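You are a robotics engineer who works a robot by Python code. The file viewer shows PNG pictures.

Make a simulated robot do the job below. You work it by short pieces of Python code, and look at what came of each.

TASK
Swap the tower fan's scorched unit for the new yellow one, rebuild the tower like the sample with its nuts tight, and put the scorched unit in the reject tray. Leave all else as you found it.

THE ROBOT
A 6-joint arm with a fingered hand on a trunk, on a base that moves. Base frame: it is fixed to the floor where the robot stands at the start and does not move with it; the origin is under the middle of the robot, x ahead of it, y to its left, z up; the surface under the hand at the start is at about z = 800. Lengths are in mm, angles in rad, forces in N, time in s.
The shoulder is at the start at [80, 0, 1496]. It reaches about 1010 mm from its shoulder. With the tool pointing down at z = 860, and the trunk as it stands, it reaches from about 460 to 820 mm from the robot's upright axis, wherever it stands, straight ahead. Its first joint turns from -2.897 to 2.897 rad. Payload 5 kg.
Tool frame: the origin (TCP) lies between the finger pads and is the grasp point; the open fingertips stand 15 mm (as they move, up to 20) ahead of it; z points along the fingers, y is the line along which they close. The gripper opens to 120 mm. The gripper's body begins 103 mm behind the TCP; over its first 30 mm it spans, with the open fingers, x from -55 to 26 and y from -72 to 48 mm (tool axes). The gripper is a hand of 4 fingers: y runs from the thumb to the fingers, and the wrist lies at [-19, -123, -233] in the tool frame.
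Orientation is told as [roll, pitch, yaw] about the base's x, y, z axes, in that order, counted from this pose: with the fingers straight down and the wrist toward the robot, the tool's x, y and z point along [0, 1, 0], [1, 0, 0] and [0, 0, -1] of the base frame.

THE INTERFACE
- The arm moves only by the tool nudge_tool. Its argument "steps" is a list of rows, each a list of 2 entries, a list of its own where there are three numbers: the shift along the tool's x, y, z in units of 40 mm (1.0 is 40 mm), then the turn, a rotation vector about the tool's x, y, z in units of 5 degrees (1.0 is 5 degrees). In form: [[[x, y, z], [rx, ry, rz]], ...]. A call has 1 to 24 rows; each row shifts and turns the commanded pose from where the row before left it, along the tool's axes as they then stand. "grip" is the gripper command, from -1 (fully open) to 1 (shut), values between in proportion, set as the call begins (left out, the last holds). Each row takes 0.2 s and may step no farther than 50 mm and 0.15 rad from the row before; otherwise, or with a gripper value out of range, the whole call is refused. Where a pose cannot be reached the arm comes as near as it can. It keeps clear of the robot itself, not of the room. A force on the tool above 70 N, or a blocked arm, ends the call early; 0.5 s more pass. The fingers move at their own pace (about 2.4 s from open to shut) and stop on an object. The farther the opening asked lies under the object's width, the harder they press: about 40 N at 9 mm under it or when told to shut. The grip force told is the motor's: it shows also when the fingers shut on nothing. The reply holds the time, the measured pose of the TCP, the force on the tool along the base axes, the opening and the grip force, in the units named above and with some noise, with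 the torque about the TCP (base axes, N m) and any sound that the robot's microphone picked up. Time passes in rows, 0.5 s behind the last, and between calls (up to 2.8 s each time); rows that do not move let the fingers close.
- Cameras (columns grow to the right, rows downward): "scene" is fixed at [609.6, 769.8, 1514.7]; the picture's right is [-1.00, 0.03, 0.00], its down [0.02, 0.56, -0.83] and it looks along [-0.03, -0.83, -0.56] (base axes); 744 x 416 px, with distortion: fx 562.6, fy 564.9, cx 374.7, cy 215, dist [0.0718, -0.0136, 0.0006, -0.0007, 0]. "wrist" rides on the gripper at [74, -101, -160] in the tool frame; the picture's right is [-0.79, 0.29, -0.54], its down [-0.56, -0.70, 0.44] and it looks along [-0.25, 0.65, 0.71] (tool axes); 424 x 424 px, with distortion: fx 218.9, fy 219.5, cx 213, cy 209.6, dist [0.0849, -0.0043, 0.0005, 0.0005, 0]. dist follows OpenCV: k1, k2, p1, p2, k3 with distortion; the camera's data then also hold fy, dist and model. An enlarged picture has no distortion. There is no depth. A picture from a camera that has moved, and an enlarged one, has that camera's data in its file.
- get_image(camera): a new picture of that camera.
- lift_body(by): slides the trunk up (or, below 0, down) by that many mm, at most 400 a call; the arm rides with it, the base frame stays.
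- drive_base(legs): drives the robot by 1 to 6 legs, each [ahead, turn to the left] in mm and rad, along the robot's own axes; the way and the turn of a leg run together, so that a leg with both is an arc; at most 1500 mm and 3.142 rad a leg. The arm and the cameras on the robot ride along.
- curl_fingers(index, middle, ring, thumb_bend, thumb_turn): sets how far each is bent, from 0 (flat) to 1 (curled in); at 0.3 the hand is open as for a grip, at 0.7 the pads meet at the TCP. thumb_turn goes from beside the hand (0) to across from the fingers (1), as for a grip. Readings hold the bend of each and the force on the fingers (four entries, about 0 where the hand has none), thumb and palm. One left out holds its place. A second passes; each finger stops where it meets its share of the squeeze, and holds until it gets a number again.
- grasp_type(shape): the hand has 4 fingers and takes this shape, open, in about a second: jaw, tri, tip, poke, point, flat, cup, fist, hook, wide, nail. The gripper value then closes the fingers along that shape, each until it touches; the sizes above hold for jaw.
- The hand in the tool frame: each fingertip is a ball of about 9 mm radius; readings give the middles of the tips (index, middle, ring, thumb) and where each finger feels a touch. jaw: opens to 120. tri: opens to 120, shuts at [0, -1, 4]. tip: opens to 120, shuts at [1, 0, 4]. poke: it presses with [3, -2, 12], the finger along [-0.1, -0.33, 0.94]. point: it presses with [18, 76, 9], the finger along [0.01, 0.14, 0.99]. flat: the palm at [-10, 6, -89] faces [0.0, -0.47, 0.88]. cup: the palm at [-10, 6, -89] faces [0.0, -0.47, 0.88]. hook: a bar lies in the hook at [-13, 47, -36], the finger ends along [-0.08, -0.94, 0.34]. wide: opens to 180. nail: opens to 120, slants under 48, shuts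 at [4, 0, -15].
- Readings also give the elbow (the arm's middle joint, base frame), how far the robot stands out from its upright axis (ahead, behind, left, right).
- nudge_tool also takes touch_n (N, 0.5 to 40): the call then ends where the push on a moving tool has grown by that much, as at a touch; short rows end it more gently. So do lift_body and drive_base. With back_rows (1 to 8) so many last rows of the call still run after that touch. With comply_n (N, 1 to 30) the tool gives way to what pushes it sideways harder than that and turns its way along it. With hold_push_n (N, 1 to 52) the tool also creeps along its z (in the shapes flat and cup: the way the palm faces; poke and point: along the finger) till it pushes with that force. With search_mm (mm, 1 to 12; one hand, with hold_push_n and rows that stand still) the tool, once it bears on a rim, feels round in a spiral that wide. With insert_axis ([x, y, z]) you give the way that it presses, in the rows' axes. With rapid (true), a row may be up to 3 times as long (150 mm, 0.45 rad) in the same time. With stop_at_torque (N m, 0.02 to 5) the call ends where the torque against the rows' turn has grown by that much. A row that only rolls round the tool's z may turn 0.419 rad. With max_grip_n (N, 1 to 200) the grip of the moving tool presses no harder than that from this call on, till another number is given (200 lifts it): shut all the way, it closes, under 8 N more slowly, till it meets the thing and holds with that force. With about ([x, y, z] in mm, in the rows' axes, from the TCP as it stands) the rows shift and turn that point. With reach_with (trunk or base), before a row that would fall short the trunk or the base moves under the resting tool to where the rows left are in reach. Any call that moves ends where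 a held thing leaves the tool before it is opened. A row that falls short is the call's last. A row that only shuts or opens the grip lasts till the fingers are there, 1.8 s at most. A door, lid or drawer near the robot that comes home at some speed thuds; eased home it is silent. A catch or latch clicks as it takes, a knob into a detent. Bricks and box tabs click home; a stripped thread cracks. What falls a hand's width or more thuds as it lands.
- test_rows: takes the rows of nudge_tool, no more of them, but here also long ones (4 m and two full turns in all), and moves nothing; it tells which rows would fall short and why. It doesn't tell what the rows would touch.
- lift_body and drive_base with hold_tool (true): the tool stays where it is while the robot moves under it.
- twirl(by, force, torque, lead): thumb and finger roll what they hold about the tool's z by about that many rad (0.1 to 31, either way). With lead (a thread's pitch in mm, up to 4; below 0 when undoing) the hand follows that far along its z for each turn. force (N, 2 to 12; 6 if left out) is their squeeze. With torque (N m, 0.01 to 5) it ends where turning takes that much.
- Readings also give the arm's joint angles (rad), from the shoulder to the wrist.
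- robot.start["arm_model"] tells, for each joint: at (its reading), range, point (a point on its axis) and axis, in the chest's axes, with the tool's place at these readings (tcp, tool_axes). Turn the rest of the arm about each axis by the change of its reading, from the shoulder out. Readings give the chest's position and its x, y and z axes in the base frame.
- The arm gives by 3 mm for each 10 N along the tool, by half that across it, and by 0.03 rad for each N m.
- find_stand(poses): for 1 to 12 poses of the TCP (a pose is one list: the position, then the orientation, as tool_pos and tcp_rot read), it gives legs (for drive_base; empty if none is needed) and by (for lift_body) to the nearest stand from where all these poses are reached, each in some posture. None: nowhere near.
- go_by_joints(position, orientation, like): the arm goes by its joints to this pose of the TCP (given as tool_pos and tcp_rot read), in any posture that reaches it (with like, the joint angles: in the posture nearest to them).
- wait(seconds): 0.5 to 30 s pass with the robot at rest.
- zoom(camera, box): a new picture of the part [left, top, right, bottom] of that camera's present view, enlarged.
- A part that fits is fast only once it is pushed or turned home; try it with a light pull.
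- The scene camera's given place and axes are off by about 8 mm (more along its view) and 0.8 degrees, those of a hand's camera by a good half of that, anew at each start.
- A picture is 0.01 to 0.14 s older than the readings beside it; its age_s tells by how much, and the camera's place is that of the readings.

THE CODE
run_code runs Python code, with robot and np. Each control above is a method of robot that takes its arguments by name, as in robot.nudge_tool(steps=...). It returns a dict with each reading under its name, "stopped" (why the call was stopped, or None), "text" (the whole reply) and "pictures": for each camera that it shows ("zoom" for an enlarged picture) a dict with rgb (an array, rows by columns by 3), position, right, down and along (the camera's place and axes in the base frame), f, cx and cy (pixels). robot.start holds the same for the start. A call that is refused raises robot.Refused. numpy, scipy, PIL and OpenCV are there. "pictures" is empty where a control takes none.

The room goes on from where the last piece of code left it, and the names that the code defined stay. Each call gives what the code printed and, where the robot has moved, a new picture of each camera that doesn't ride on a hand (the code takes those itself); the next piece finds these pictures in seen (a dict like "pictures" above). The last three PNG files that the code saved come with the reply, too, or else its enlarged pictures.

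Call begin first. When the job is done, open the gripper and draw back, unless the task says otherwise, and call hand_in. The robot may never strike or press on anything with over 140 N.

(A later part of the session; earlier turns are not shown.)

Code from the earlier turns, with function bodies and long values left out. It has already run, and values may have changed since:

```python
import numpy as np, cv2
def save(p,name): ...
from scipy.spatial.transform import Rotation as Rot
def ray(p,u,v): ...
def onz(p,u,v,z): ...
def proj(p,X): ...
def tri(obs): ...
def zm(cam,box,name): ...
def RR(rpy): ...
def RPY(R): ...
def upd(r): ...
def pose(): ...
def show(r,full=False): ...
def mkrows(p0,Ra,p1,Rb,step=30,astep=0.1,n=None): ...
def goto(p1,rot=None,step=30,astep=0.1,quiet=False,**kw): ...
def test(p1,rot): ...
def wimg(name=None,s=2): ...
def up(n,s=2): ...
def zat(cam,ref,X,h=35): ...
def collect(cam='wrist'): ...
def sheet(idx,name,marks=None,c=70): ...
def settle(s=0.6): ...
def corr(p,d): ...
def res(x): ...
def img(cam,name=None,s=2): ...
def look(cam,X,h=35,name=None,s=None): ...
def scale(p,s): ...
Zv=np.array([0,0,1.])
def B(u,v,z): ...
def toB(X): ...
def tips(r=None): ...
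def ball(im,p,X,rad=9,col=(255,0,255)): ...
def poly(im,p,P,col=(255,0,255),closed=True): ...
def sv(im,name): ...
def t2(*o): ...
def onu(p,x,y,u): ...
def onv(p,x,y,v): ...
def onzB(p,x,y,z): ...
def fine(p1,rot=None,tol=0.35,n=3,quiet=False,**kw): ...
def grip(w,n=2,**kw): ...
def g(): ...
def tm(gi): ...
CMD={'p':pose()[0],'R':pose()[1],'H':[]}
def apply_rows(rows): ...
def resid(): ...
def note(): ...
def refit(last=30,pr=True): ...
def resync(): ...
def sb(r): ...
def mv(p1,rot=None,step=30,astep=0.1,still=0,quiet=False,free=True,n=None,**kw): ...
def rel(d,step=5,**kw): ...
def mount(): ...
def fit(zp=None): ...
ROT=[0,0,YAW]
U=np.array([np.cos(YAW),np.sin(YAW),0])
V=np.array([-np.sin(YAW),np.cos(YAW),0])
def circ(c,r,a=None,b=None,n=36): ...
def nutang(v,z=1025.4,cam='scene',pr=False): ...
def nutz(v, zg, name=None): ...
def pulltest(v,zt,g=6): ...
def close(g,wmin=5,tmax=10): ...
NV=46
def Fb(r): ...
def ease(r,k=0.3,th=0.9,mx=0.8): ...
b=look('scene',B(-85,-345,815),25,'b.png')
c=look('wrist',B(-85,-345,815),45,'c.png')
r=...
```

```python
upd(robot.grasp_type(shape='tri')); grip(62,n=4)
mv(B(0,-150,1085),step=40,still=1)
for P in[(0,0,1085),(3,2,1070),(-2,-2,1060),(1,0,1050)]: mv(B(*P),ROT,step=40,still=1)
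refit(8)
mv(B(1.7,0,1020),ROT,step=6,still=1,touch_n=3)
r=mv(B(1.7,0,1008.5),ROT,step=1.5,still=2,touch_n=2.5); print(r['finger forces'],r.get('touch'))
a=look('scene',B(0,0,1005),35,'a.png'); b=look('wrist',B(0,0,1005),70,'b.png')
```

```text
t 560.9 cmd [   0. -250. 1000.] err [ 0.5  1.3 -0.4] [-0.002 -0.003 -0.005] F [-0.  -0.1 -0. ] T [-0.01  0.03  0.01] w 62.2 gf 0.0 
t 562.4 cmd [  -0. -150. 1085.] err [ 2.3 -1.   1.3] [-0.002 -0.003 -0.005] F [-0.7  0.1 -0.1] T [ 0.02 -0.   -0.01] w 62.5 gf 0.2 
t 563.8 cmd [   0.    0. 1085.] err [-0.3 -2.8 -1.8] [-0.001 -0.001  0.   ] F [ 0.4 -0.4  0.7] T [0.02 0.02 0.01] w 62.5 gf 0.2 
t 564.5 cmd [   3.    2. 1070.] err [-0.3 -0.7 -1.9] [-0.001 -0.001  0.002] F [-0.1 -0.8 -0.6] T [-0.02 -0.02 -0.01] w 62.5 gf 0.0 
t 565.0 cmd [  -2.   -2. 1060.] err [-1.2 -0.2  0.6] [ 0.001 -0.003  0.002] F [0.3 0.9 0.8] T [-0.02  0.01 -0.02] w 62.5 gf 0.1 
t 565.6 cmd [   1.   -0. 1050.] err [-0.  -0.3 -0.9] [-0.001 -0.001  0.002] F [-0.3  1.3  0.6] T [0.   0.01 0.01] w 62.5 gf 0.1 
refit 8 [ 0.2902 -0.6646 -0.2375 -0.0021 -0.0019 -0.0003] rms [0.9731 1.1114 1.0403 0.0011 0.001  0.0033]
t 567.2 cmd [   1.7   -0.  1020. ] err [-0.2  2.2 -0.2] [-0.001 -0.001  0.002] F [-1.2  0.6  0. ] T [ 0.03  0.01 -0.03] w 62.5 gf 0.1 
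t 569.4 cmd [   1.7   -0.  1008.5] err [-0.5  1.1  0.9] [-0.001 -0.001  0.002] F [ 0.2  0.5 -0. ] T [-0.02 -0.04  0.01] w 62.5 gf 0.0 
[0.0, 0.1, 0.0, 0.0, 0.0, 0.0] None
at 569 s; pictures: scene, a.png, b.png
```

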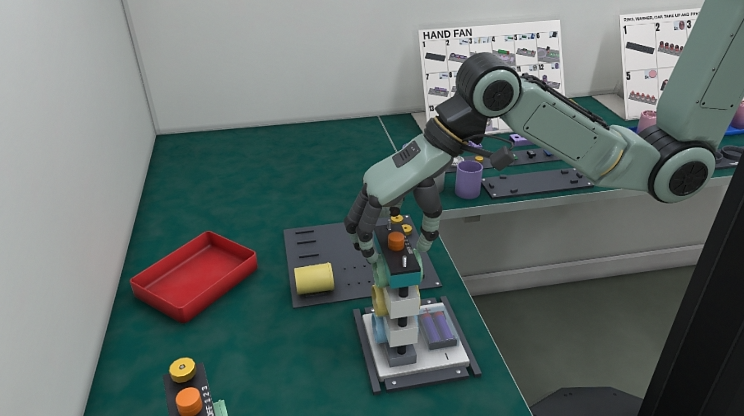

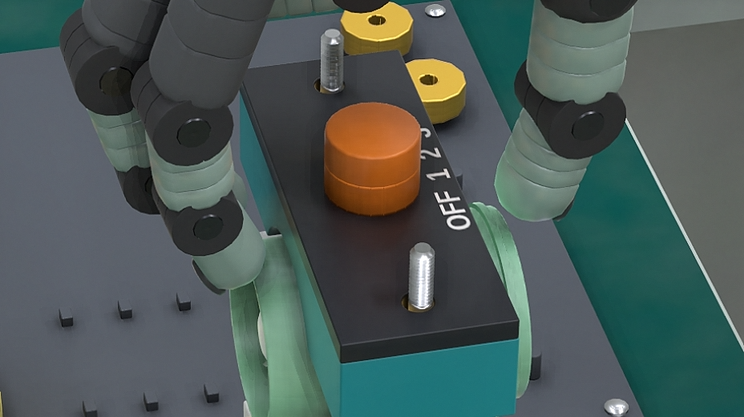

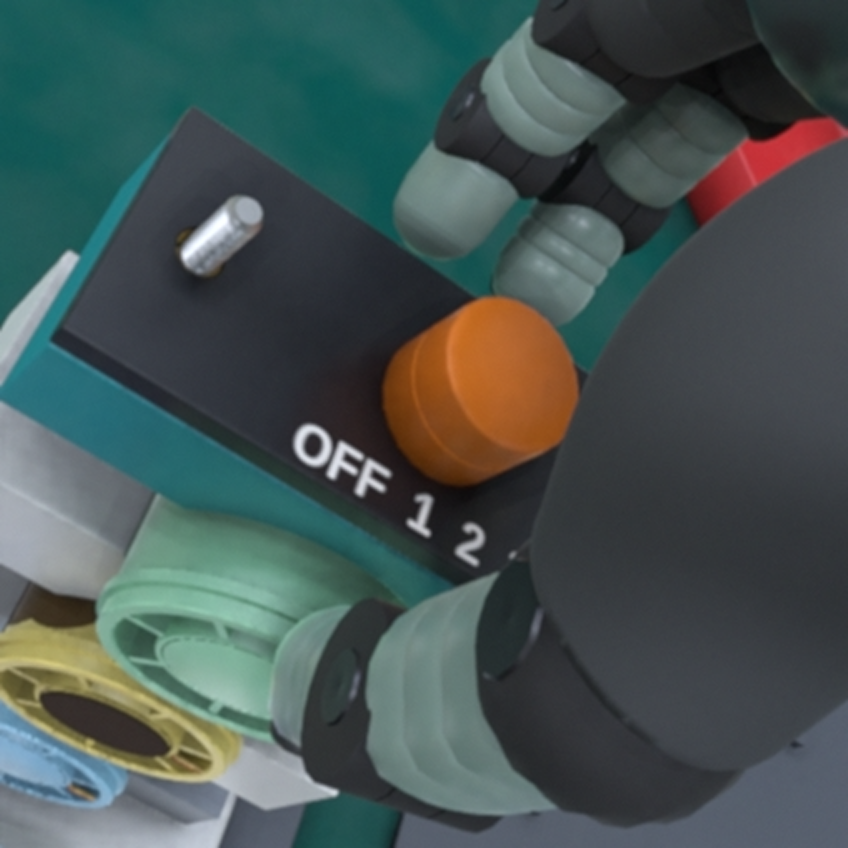

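```python
REFbar=(a,b)
r=close(14)
for i in range(4):
    d=ease(r)
    r=rel([d[0],d[1],2.5],step=1.3,still=3,free=False)
    if r['stopped'] or Fb(r)[2]<-6: break
print(r['finger forces'],r.get('touch'))
a=look('scene',B(0,0,1005),35,'a.png'); b=look('wrist',B(0,0,1010),70,'b.png')
```

```text
t 571.6 cmd [   1.7   -0.  1008.5] err [-0.5  1.3  0.6] [-0.001 -0.001  0.   ] F [ 1.2 -0.1 -0.1] T [ 0.02  0.01 -0.02] w 37.5 gf 13.5 
 ff [6.9, 6.6, 0.1, 0.0, 12.7, 0.0] tips [[11.4, 27.8, 4.6], [-11.1, 28.3, 3.4], [-32.2, -8.0, -74.4], [-0.2, -28.2, 3.3]] touch [[11.0, 22.0, 3.5], [-10.1, 22.0, 4.2], None, [-0.6, -22.4, 4.2]]
t 572.8 cmd [   2.1   -0.  1011. ] err [-1.   1.3 -0.1] [-0.001 -0.001  0.   ] F [ 0.1 -0.5 -0.3] T [-0.03 -0.   -0.01] w 37.5 gf 13.6 
t 573.9 cmd [   2.1   -0.  1013.5] err [0.2 1.5 0.6] [-0.001 -0.001  0.002] F [-0.1 -0.3 -0.7] T [0.   0.01 0.01] w 36.7 gf 14.3 
t 575.0 cmd [   2.1   -0.  1016. ] err [ 0.4  1.1 -0.6] [-0.001 -0.001  0.002] F [ 0.4 -0.  -0.8] T [-0.02  0.02  0.03] w 36.7 gf 13.8 
t 576.1 cmd [   2.1   -0.  1018.5] err [-0.1  2.  -0.6] [-0.001 -0.001  0.002] F [ 0.1 -0.5 -0.8] T [-0.02 -0.01  0.  ] w 36.7 gf 14.2 
[6.7, 6.2, 0.0, 0.0, 13.1, 0.0] [[11.0, 21.4, 4.6], [-11.1, 22.0, 3.7], None, [-0.3, -22.3, 4.6]]
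at 576 s; pictures: scene, a.png, b.png
```

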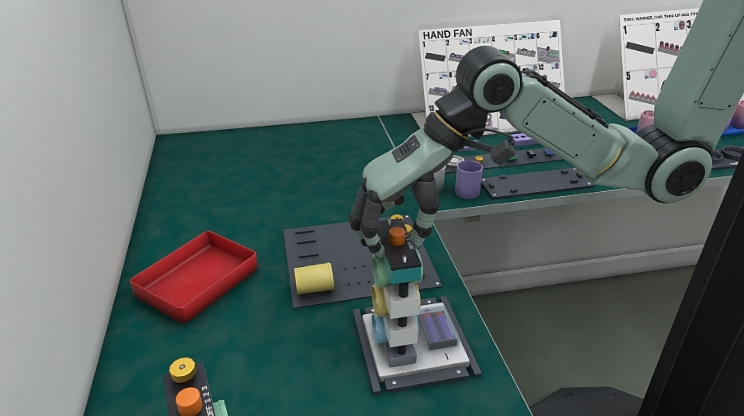

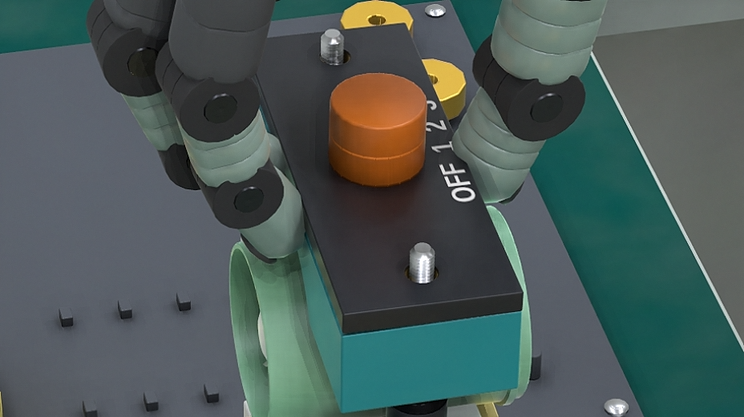

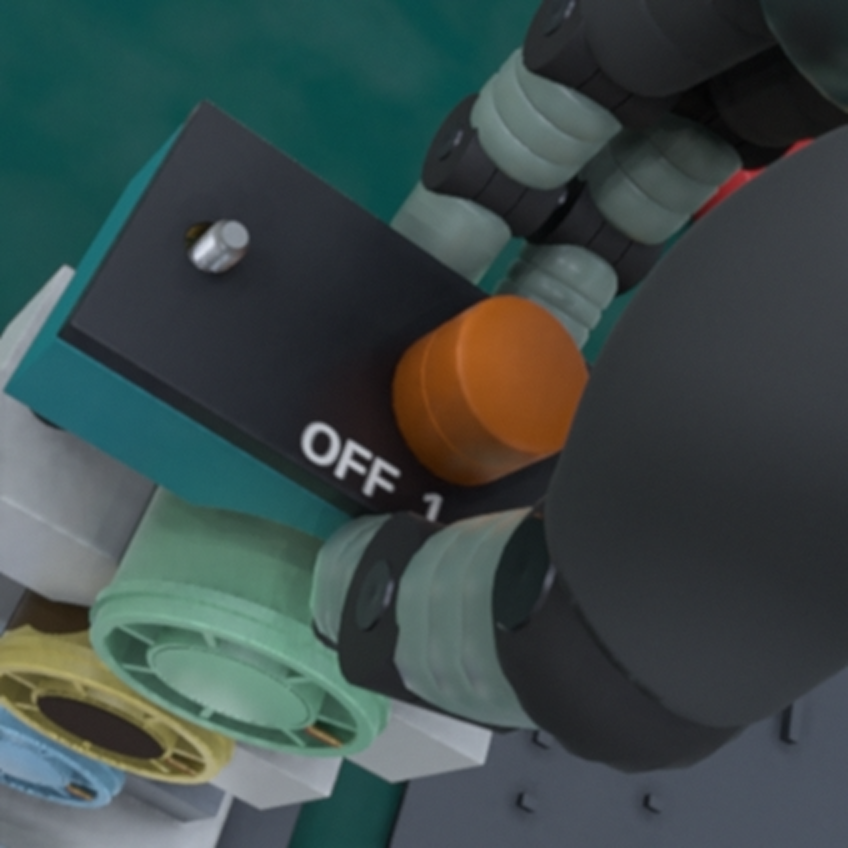

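```python
for i in range(9):
    d=ease(r)
    r=rel([d[0],d[1],5],step=2,still=2,free=False,touch_n=5)
    if r['stopped'] or Fb(r)[2]<-4: break
print(r['finger forces'],r.get('touch'))
a=look('scene',B(0,0,1025),45,'a.png'); b=look('wrist',CMD['p']-[0,0,20],90,'b.png')
```

```text
t 577.4 cmd [   2.1   -0.  1023.5] err [ 0.3  1.1 -0.2] [-0.001 -0.001  0.002] F [ 1.  -0.8 -1. ] T [-0.02  0.    0.03] w 37.0 gf 14.0 
t 578.5 cmd [   2.4   -0.  1028.5] err [ 1.   2.1 -0.2] [-0.    -0.003  0.002] F [ 0.1 -0.4 -0.9] T [-0.03  0.01 -0.01] w 35.4 gf 13.3 
t 579.7 cmd [   2.4   -0.  1033.5] err [1.8 1.9 0.6] [-0.001 -0.001  0.002] F [-0.2  0.  -1.2] T [0.01 0.01 0.02] w 35.4 gf 13.6 
t 580.9 cmd [   2.4   -0.  1038.5] err [0.4 1.5 0.7] [-0.    -0.003  0.002] F [ 0.  -0.1 -0.9] T [-0.03 -0.04 -0.01] w 35.6 gf 13.2 
t 582.1 cmd [   2.4   -0.  1043.5] err [-0.5  1.1  0.1] [-0.001 -0.001  0.002] F [-0.4  0.1 -0.6] T [ 0.02 -0.03  0.02] w 35.6 gf 13.9 
t 583.3 cmd [   2.4   -0.  1048.5] err [ 1.2  2.1 -0.5] [-0.    -0.003  0.002] F [ 0.   0.2 -0.3] T [0.01 0.01 0.01] w 35.6 gf 14.1 
t 584.5 cmd [   2.4   -0.  1053.5] err [0.4 1.8 0.1] [-0.001 -0.001  0.002] F [ 0.3 -0.3 -1. ] T [-0.01  0.02  0.01] w 35.6 gf 14.0 
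t 585.7 cmd [   2.4   -0.  1058.5] err [0.7 2.2 0.5] [-0.001 -0.001  0.002] F [-0.2 -0.2 -0.8] T [ 0.01 -0.   -0.03] w 35.6 gf 13.7 
t 586.9 cmd [   2.4   -0.  1063.5] err [0.4 2.5 0.3] [-0.001 -0.001  0.002] F [-0.1  0.6 -1.1] T [ 0.03 -0.02  0.01] w 35.6 gf 14.0 
[6.4, 5.7, 0.1, 0.1, 11.8, 0.0] [[11.3, 21.9, 4.3], [-11.1, 22.2, 4.8], None, [0.3, -21.9, 4.2]]
at 587 s; pictures: scene, a.png, b.png
```

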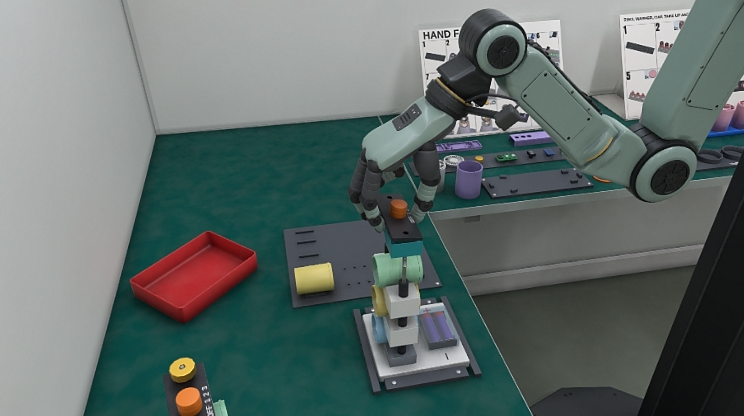

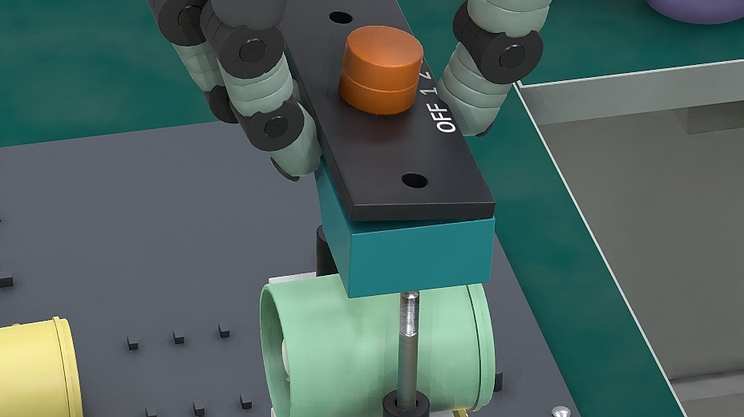

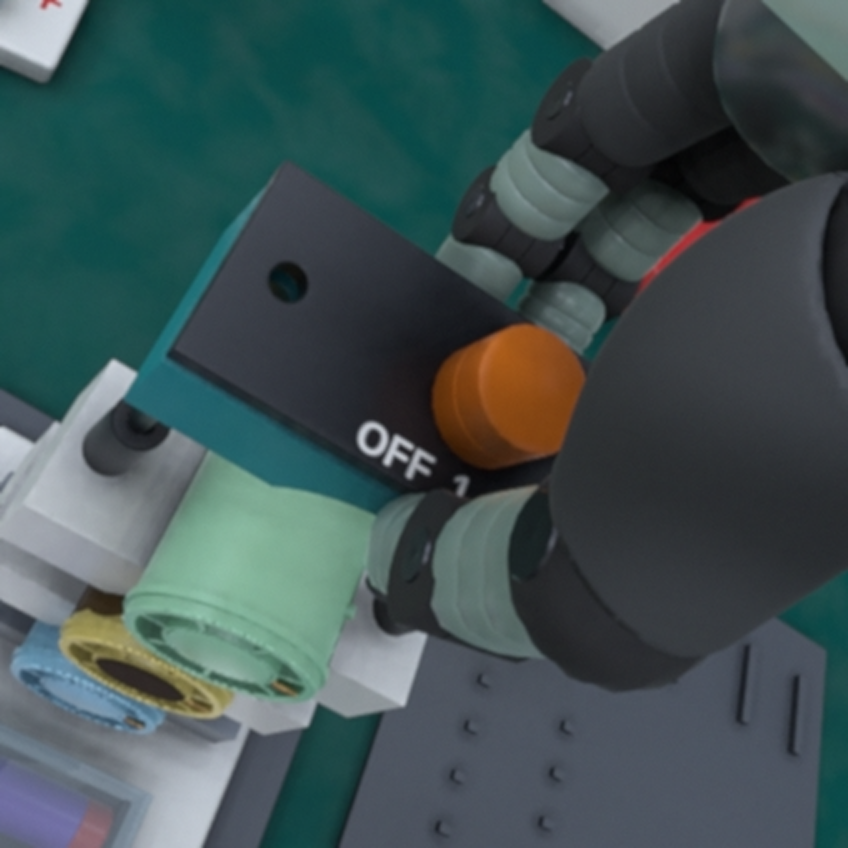

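```python
a=look('scene',B(0,25,1052),22,'a.png'); b=look('wrist',B(0,35,1055),40,'b.png'); c=look('scene',B(10,0,1060),18,'c.png')
```

```text
at 587 s; pictures: a.png, b.png, c.png
```

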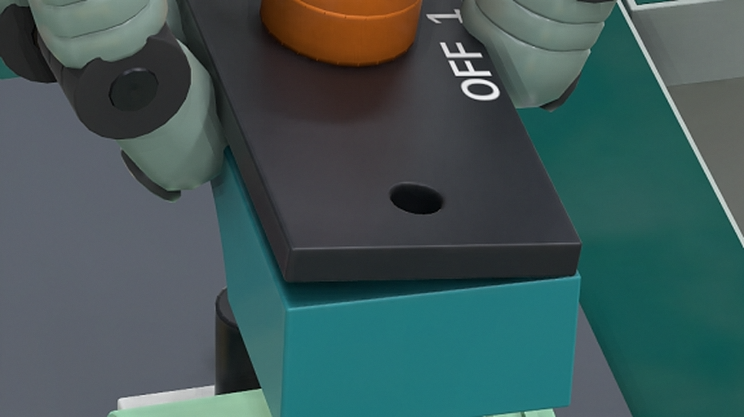

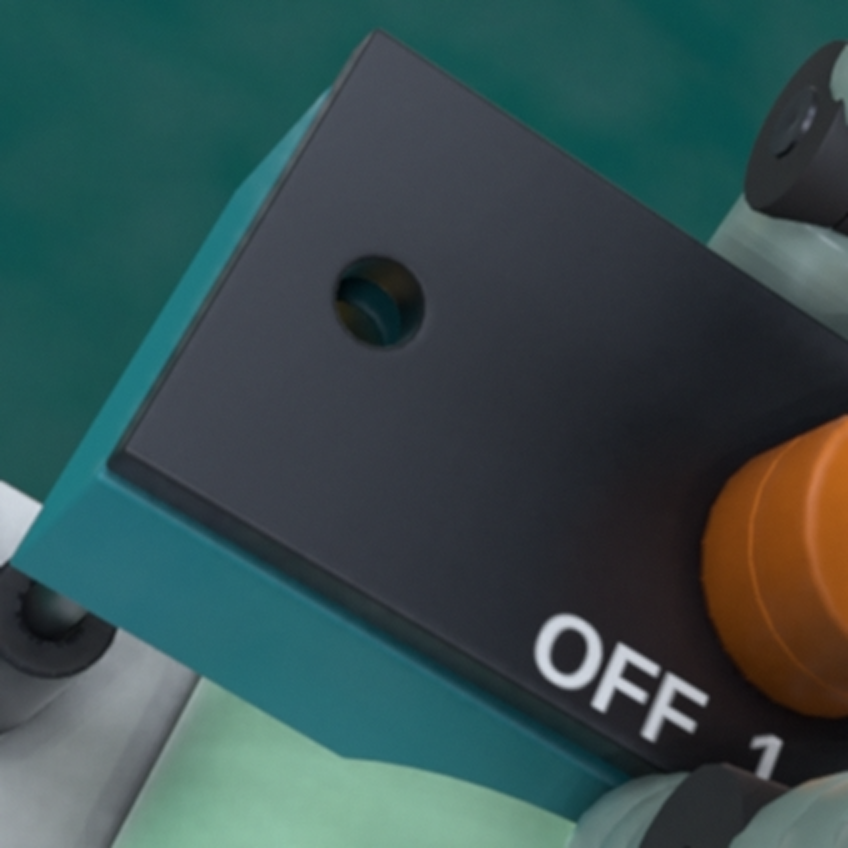

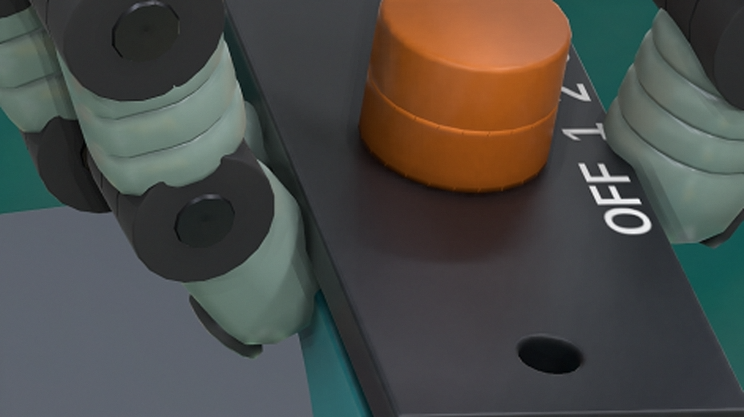

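```python
print('teal top FL',t2((a,579,275),(b,107,468)),'teal bot FL',t2((a,570,403),(b,12,563)))
print('plate FL',t2((a,580,241),(b,126,453)),'plate BL',t2((a,291,248),(b,378,30)),'hole',t2((a,417,197),(b,380,302)))
print('teal top BL',onv(a,287,310,58),onv(a,579,275,58))
a0_,b0_=REFbar
print('before: plate FL',t2((a0_,518,320),(b0_,65,328)),'BL',t2((a0_,340,346),(b0_,192,108)),'teal top FL',t2((a0_,518,338),(b0_,51,341)),'rodL',t2((a0_,422,247),(b0_,248,210)), onzB(a0_,333,34,1027.9))
```

```text
teal top FL (array([ -22. ,   57.8, 1060.3]), [array([-2.8, -2. ]), array([-6.1,  2.7])]) teal bot FL (array([ -22. ,   57.6, 1036.5]), [array([-1.4, -0.9]), array([-2.8,  1.3])])
plate FL (array([ -22.4,   57.5, 1065.8]), [array([-0.1, -0.1]), array([-0.2,  0.1])]) plate BL (array([  20.8,   58.4, 1071.7]), [array([-0.5, -0.4]), array([-1. ,  0.4])]) hole (array([  -0.8,   46.4, 1069.1]), [array([-0.8, -0.7]), array([-1.8,  0.7])])
teal top BL [  21.    58.  1060.4] [ -22.4   58.  1060. ]
before: plate FL (array([ -21.3,   58.3, 1012.2]), [array([-0.7, -0.5]), array([-1.5,  0.6])]) BL (array([  22.2,   58.8, 1011.8]), [array([-0., -0.]), array([-0.1,  0. ])]) teal top FL (array([ -21.4,   58.5, 1006.8]), [array([-1.1, -0.8]), array([-2.4,  0.9])]) rodL (array([  -0.2,   47. , 1028.8]), [array([-0.2, -0.2]), array([-0.4,  0.1])]) [  -0.1  -45.7 1027.9]
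at 587 s; pictures: none, as the robot has not moved
```

```python
r=rel([0.3,0.2,-6],step=2,still=1,free=False,touch_n=2.5)
for i in range(10):
    if r['stopped']: break
    d=ease(r); dz=max(-5,1009.0-CMD['p'][2])
    r=rel([d[0],d[1],dz],step=1.5,still=2,free=False,touch_n=2.5)
print(r['finger forces'],r.get('touch'))
a=look('scene',B(0,0,CMD['p'][2]-5),40,'a.png'); b=look('wrist',CMD['p']-[0,0,10],80,'b.png')
```

```text
t 588.1 cmd [   2.7    0.2 1057.5] err [0.5 2.1 1.1] [-0.001 -0.001  0.   ] F [ 1.   0.  -0.5] T [ 0.02  0.02 -0.02] w 35.6 gf 13.6 
t 589.5 cmd [   3.     0.2 1052.5] err [0.1 1.1 1.6] [-0.001 -0.001  0.002] F [ 0.2 -0.1 -1. ] T [-0.    0.03 -0.05] w 35.6 gf 13.7 
t 590.9 cmd [   3.     0.2 1047.5] err [-1.   1.1  2.3] [-0.001 -0.001  0.002] F [-0.1  0.2 -0.3] T [-0.02 -0.04  0.02] w 35.6 gf 13.8 
t 592.3 cmd [   3.     0.2 1042.5] err [-0.1  0.6  1.1] [-0.001 -0.001  0.002] F [-0.3  0.2 -1. ] T [ 0.01 -0.    0.  ] w 35.6 gf 13.8 
t 593.7 cmd [   3.     0.2 1037.5] err [0.  2.  1.7] [-0.001 -0.001  0.   ] F [-0.2  0.1 -0.8] T [-0.01 -0.01  0.  ] w 35.6 gf 14.4 
t 594.8 cmd [   3.     0.2 1037.5] err [0.1 2.  1.6] [-0.001 -0.001  0.   ] F [-0.7 -0.2 -0.4] T [0.   0.01 0.  ] w 35.4 gf 14.5 STOP stopped in row 3: the force on the tool changed by as much as was asked; the commanded pose now lies on the row's line, as far along as the tool got
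[6.8, 5.8, 0.1, 0.0, 12.5, 0.0] [[11.4, 22.6, 5.4], [-12.0, 21.6, 4.5], None, [0.1, -22.2, 4.3]]
at 595 s; pictures: scene, a.png, b.png
```

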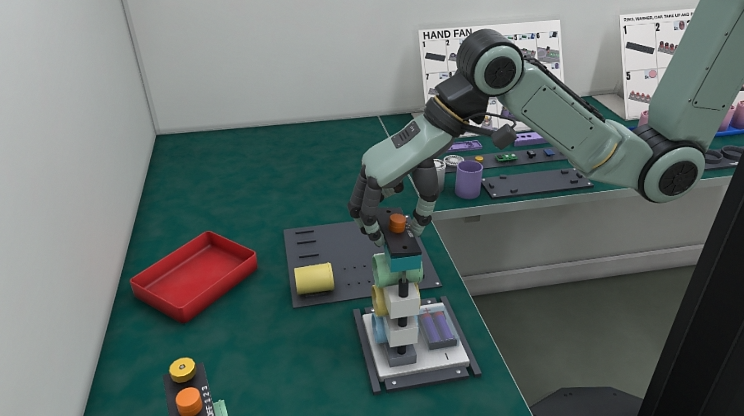

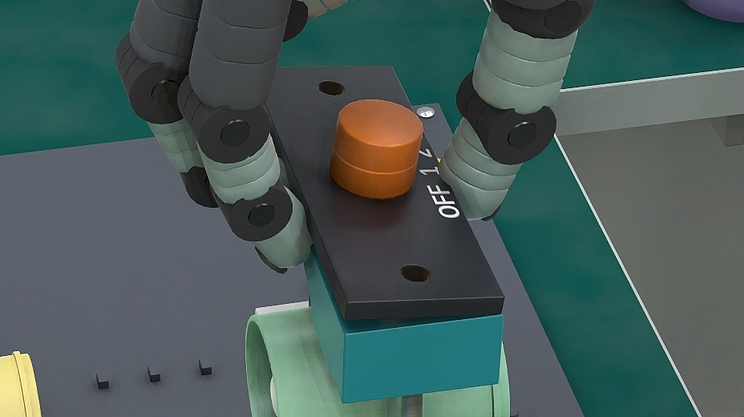

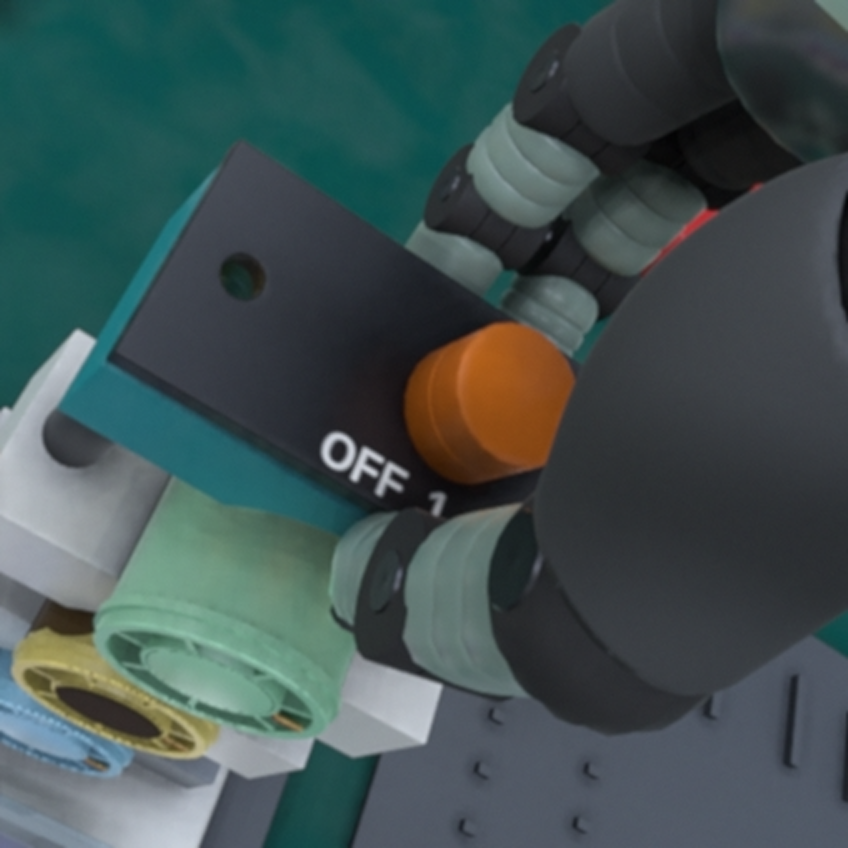

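```python
for i in range(8):
    d=ease(r); dz=max(-4,1009.0-CMD['p'][2])
    r=rel([d[0],d[1],dz],step=1.5,still=2,free=False,touch_n=4)
    if r['stopped'] or Fb(r)[2]>2.5: break
print(r['finger forces'],r.get('touch'))
a=look('scene',B(0,0,CMD['p'][2]-5),40,'a.png'); b=look('wrist',CMD['p']-[0,0,10],80,'b.png')
```

```text
t 596.0 cmd [   3.     0.2 1037.5] err [0.1 2.  1.4] [-0.001 -0.001  0.   ] F [-0.2  0.2  1.4] T [0.03 0.01 0.04] w 35.5 gf 14.1 STOP stopped in row 3: the force on the tool changed by as much as was asked; the commanded pose now lies on the row's line, as far along as the tool got
[6.9, 5.9, 0.0, 0.0, 12.7, 0.0] [[11.2, 22.2, 5.4], [-11.7, 22.7, 3.5], None, [0.3, -22.1, 4.3]]
at 596 s; pictures: scene, a.png, b.png
```

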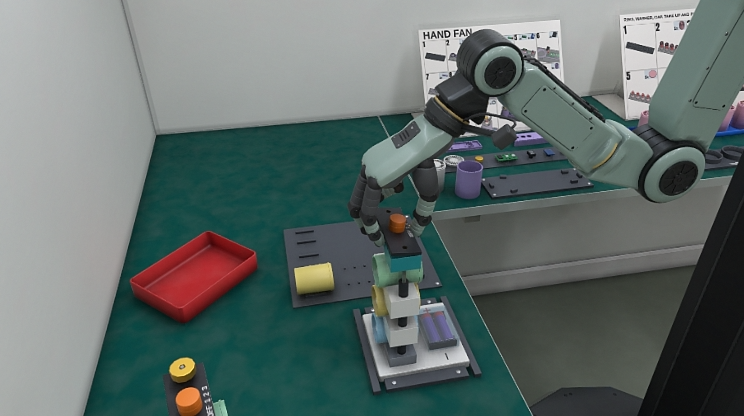

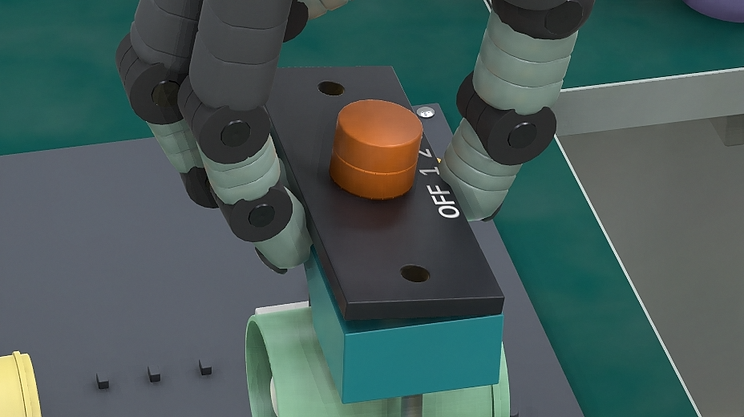

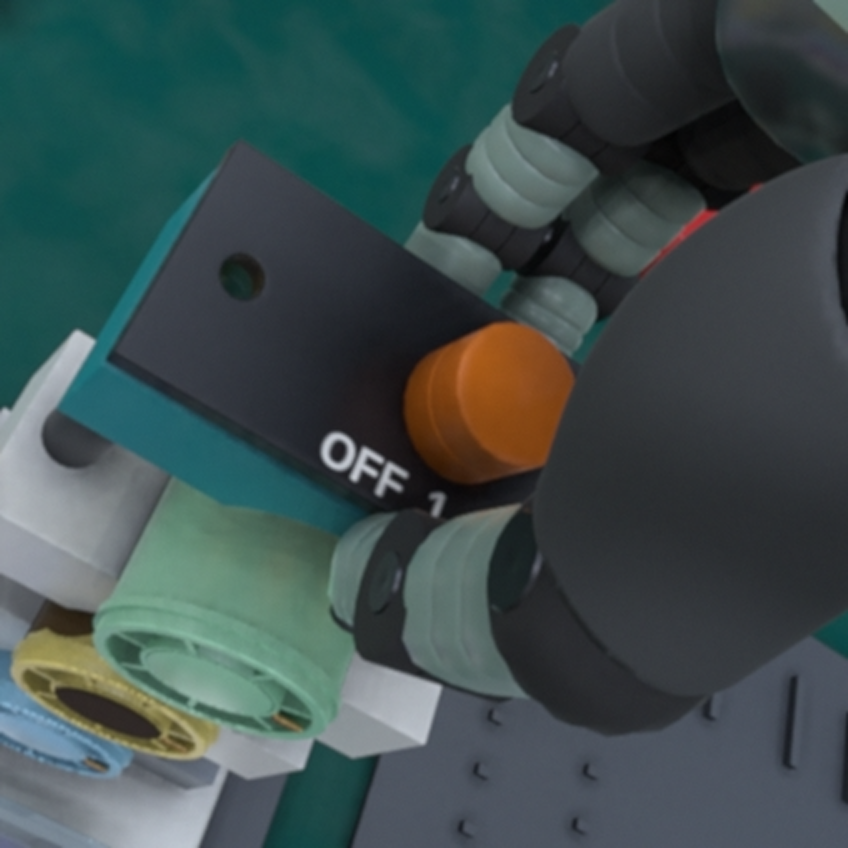

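```python
def avg(n=5):
    Fs=[];Ts=[]
    for i in range(n):
        r=settle(0.5); Fs.append(Fb(r)); T=np.array(r['wrist_torque']); Ts.append([T@U,T@V,T[2]])
    return np.mean(Fs,0).round(2),np.mean(Ts,0).round(3)
print(avg(3))
r=rel([0,0,-0.7],still=2,free=False); print(avg(4))
a=look('scene',B(0,0,CMD['p'][2]-5),40,'a.png')
r=rel([0,0,2.2],still=2,free=False); print(avg(4))
```

```text
(array([-0.2 ,  0.05,  1.2 ]), array([-0.002,  0.031,  0.003]))
t 598.3 cmd [   3.     0.2 1036.8] err [-0.1  2.3 -0.6] [-0.001 -0.001  0.002] F [ 0.4 -0.   0.4] T [ 0.01  0.03 -0.02] w 36.8 gf 14.1 
(array([-0.39, -0.42, -1.1 ]), array([-0.007,  0.016,  0.005]))
t 601.0 cmd [   3.     0.2 1039. ] err [1.2 0.7 0.8] [-0.    -0.003  0.   ] F [-0.3 -0.5 -0.8] T [ 0.05 -0.01  0.01] w 36.8 gf 14.2 
(array([-0.03, -0.02, -1.01]), array([ 0.005, -0.014, -0.002]))
at 603 s; pictures: scene, a.png
```

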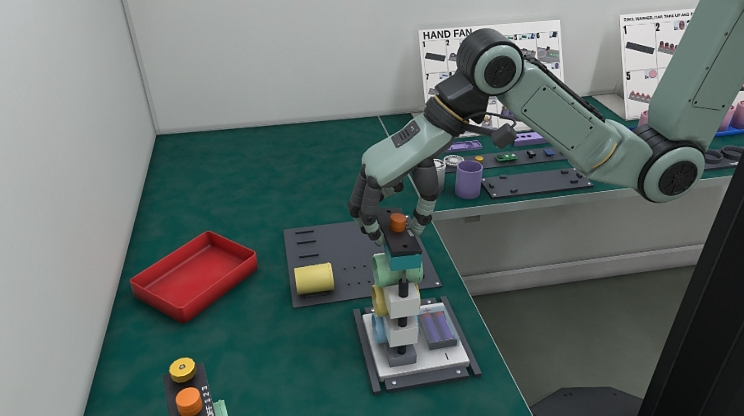

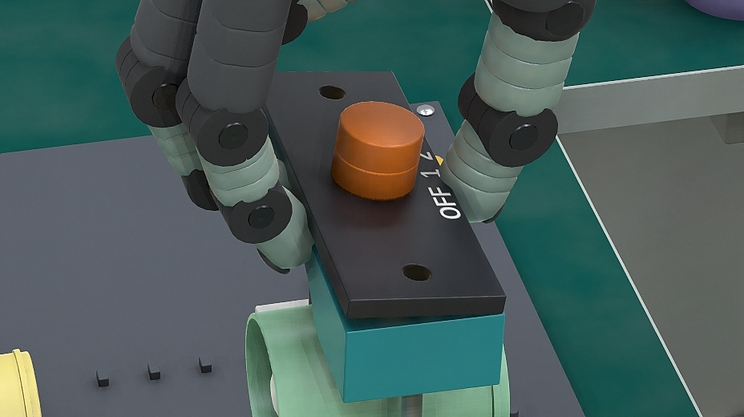

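```python
for i in range(9):
    d=ease(r); dz=max(-4,1009.0-CMD['p'][2])
    r=rel([d[0],d[1],dz],step=1.5,still=2,free=False,touch_n=4)
    if r['stopped'] or Fb(r)[2]>2.5 or abs(dz)<0.1: break
print(r['finger forces'],r.get('touch'))
a=look('scene',B(0,0,CMD['p'][2]-5),40,'a.png'); b=look('wrist',CMD['p']-[0,0,10],80,'b.png')
```

```text
t 604.2 cmd [   3.     0.2 1035. ] err [0.5 0.8 2.1] [ 0.    -0.001  0.   ] F [-0.5 -0.7  0.5] T [-0.01 -0.03  0.02] w 37.2 gf 14.2 
t 605.5 cmd [   3.     0.2 1035. ] err [ 0.9 -0.9  0.7] [ 0.    -0.001  0.   ] F [ 0.4 -2.2  0.9] T [ 0.03 -0.01 -0.01] w 37.4 gf 14.4 STOP stopped in row 4: the force on the tool changed by as much as was asked; the commanded pose now lies on the row's line, as far along as the tool got
[7.2, 5.1, 0.0, 0.0, 12.4, 0.0] [[10.6, 21.5, 3.8], [-12.2, 22.0, 4.2], None, [0.0, -21.7, 3.9]]
at 606 s; pictures: scene, a.png, b.png
```

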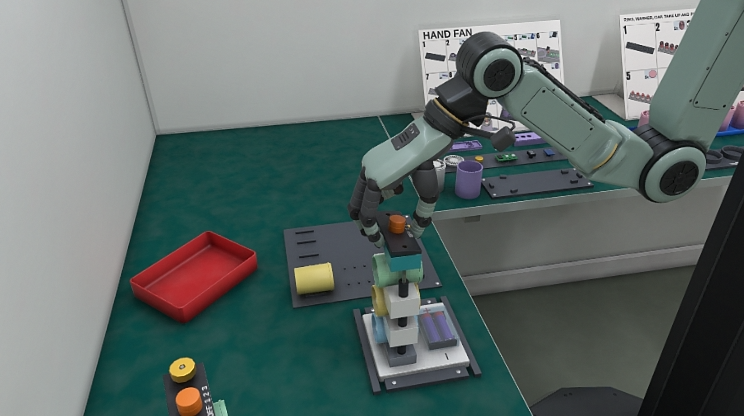

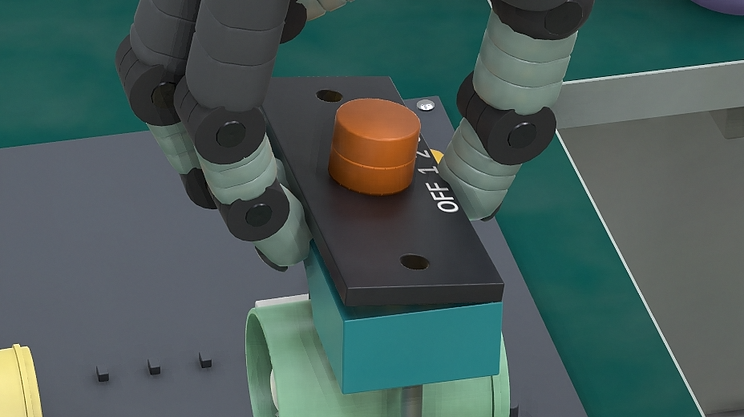

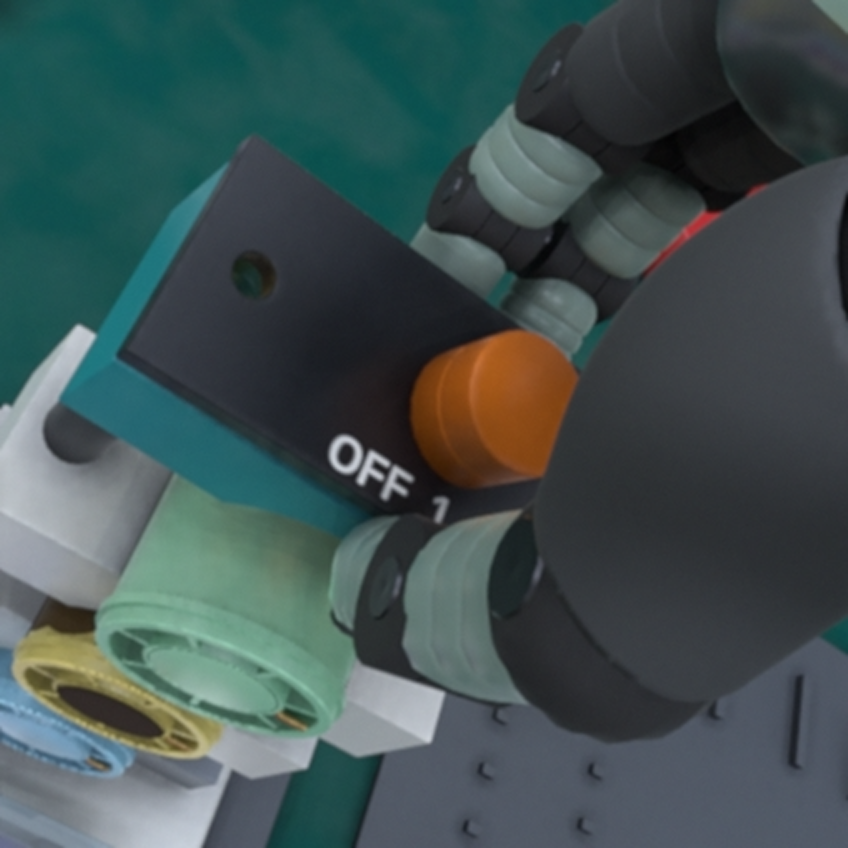

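```python
r=rel([0,-0.3,3],step=1.5,still=3,free=False)
a=look('scene',B(0,50,1022),20,'a.png'); b=look('wrist',B(0,45,1030),35,'b.png'); c=look('scene',B(0,-30,1040),20,'c.png')
```

```text
t 606.8 cmd [   3.    -0.1 1038. ] err [0.1 0.9 0.5] [-0.001 -0.001  0.002] F [-1.2  0.2 -1.2] T [-0.   -0.01  0.02] w 37.4 gf 13.7
at 607 s; pictures: scene, a.png, b.png, c.png
```

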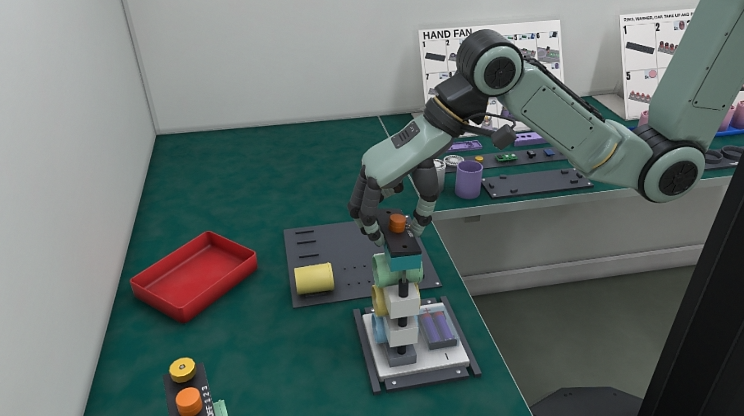

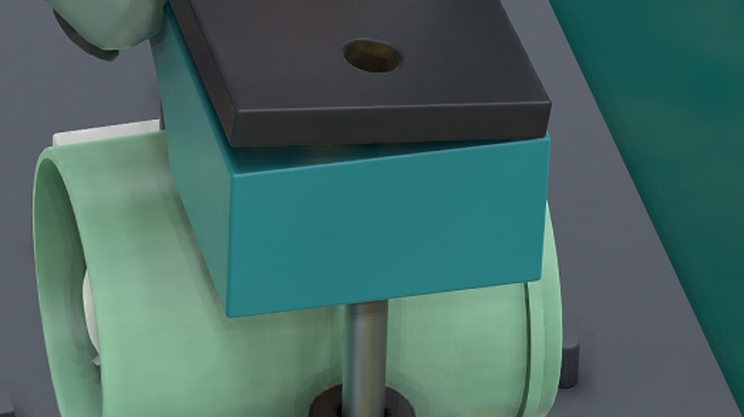

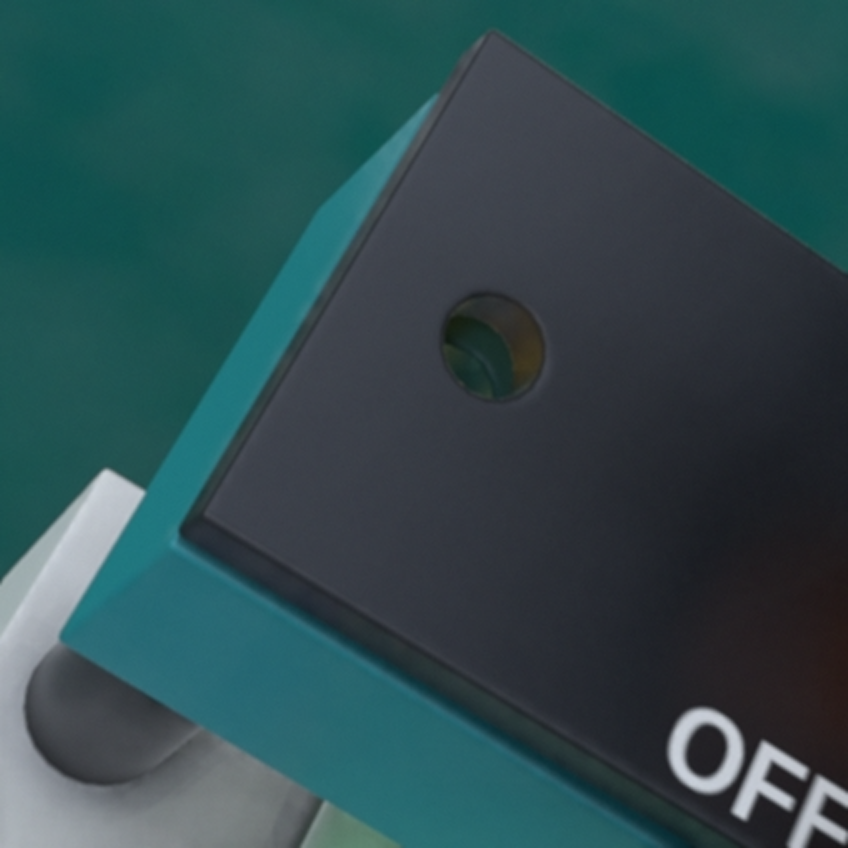

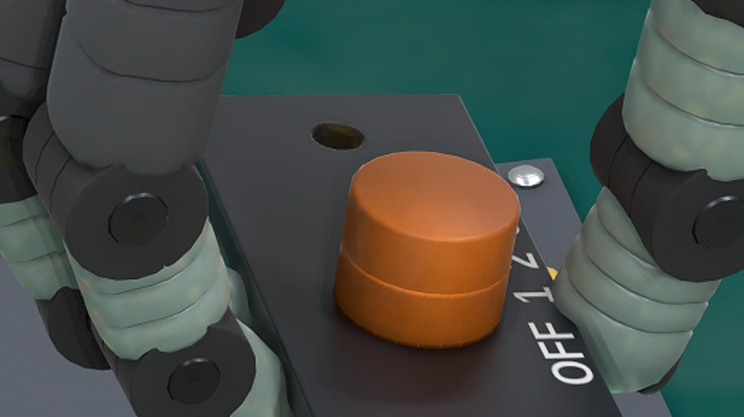

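```python
print('teal top FL',t2((a,550,138),(b,178,539)),'\nbot FL',t2((a,541,279),(b,59,638)),'\nbot BL',t2((a,226,317),(b,320,208)))
print('plate FL',t2((a,550,102),(b,205,515)),'\nBL',t2((a,236,111),(b,491,30)),'\nhole',t2((a,372,55),(b,494,347)))
print('rod',onv(a,367,320,46),onv(a,364,400,46))
print('far hole at v=-46',onv(c,338,136,-46.5),onv(c,338,136,-47.5))
print('upper saddle BL top',onzB(b,106,468,955.3))
```

```text
teal top FL (array([ -21.8,   57.5, 1036.6]), [array([-2.5, -1.8]), array([-5.9,  2.5])]) 
bot FL (array([ -21.6,   58.3, 1012.9]), [array([-1.5, -1. ]), array([-3.2,  1.5])]) 
bot BL (array([  22.2,   58.4, 1013.6]), [array([-0.1, -0.1]), array([-0.2,  0.1])])
plate FL (array([ -21.9,   57.3, 1042.3]), [array([-0.6, -0.4]), array([-1.5,  0.6])]) 
BL (array([  21.2,   58. , 1048. ]), [array([0.3, 0.3]), array([ 0.7, -0.2])]) 
hole (array([  -0.3,   45.9, 1045. ]), [array([-0.2, -0.2]), array([-0.4,  0.2])])
rod [ -0.9  46.  999.1] [ -0.9  46.  984.7]
far hole at v=-46 [   1.3  -46.5 1042.1] [   1.1  -47.5 1041.5]
upper saddle BL top [ 21.2  57.  955.3]
at 607 s; pictures: none, as the robot has not moved
```

```python
def rotB(R,ru=0,rv=0,rz=0): return Rot.from_rotvec(ru*U+rv*V+rz*Zv).as_matrix()@R
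r=mv(CMD['p']-1.2*U+0.3*V,rotB(CMD['R'],ru=-0.025),still=3,free=False)
for i in range(10):
    d=ease(r); dz=max(-3.5,1009.0-CMD['p'][2])
    r=rel([d[0],d[1],dz],step=1.2,still=2,free=False,touch_n=3.5)
    if r['stopped'] or Fb(r)[2]>1.0 or abs(dz)<0.1: break
print(r['finger forces'],r.get('touch'))
a=look('scene',B(0,0,CMD['p'][2]-5),40,'a.png'); b=look('wrist',CMD['p']-[0,0,10],80,'b.png')
```

```text
t 607.7 cmd [   1.8    0.2 1038. ] err [ 0.7  2.  -0.7] [ 0.001 -0.006  0.002] F [ 0.2 -0.4 -0.5] T [ 0.03 -0.02  0.  ] w 37.4 gf 13.5 
t 608.9 cmd [   1.8    0.2 1034.5] err [1.  1.  0.8] [ 0.001 -0.006  0.002] F [-0.3  0.7 -0.8] T [0.02 0.01 0.  ] w 37.2 gf 13.9 
t 610.1 cmd [   1.8    0.2 1031. ] err [-0.1 -0.1 -0.4] [ 0.001 -0.006  0.002] F [ 0.  -0.3 -0.7] T [0.   0.01 0.07] w 37.2 gf 14.1 
t 611.3 cmd [   1.8    0.2 1027.5] err [ 1.2  0.9 -1. ] [ 0.001 -0.006  0.002] F [-0.5  0.  -1.1] T [0.01 0.03 0.02] w 37.2 gf 14.5 
t 612.5 cmd [   1.8    0.2 1024. ] err [ 1.8  0.9 -0.4] [ 0.001 -0.006  0.002] F [-0.2  0.2 -0.8] T [ 0.02  0.06 -0.02] w 37.2 gf 13.9 
t 613.7 cmd [   1.8    0.2 1020.5] err [1.4 1.  0.5] [ 0.001 -0.006  0.002] F [-0.6 -0.3 -1. ] T [0.01 0.01 0.04] w 37.2 gf 14.2 
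t 614.9 cmd [   1.8    0.2 1017. ] err [ 1.3  1.3 -1.4] [ 0.001 -0.006  0.002] F [-0.8 -0.2 -0.8] T [ 0.    0.   -0.04] w 37.2 gf 14.6 
t 616.1 cmd [   1.8    0.2 1013.5] err [ 1.1  1.  -0.6] [ 0.001 -0.006  0.001] F [-0.5  0.3 -0.4] T [0.01 0.04 0.  ] w 36.9 gf 14.0 
t 617.3 cmd [   1.8    0.2 1010. ] err [ 2.   0.4 -0.9] [ 0.003 -0.005  0.003] F [-1.  -0.6  0.8] T [0.01 0.01 0.01] w 36.9 gf 14.1 
t 618.1 cmd [   1.5    0.2 1009. ] err [ 2.2  0.5 -0.1] [ 0.003 -0.005  0.003] F [ 0.2 -0.7  2.3] T [-0.01  0.02  0.  ] w 37.1 gf 14.2 
[6.1, 6.5, 0.1, 0.0, 12.3, 0.1] [[10.8, 21.2, 4.4], [-11.4, 21.8, 4.2], None, [-0.3, -22.6, 5.5]]
at 618 s; pictures: scene, a.png, b.png
```

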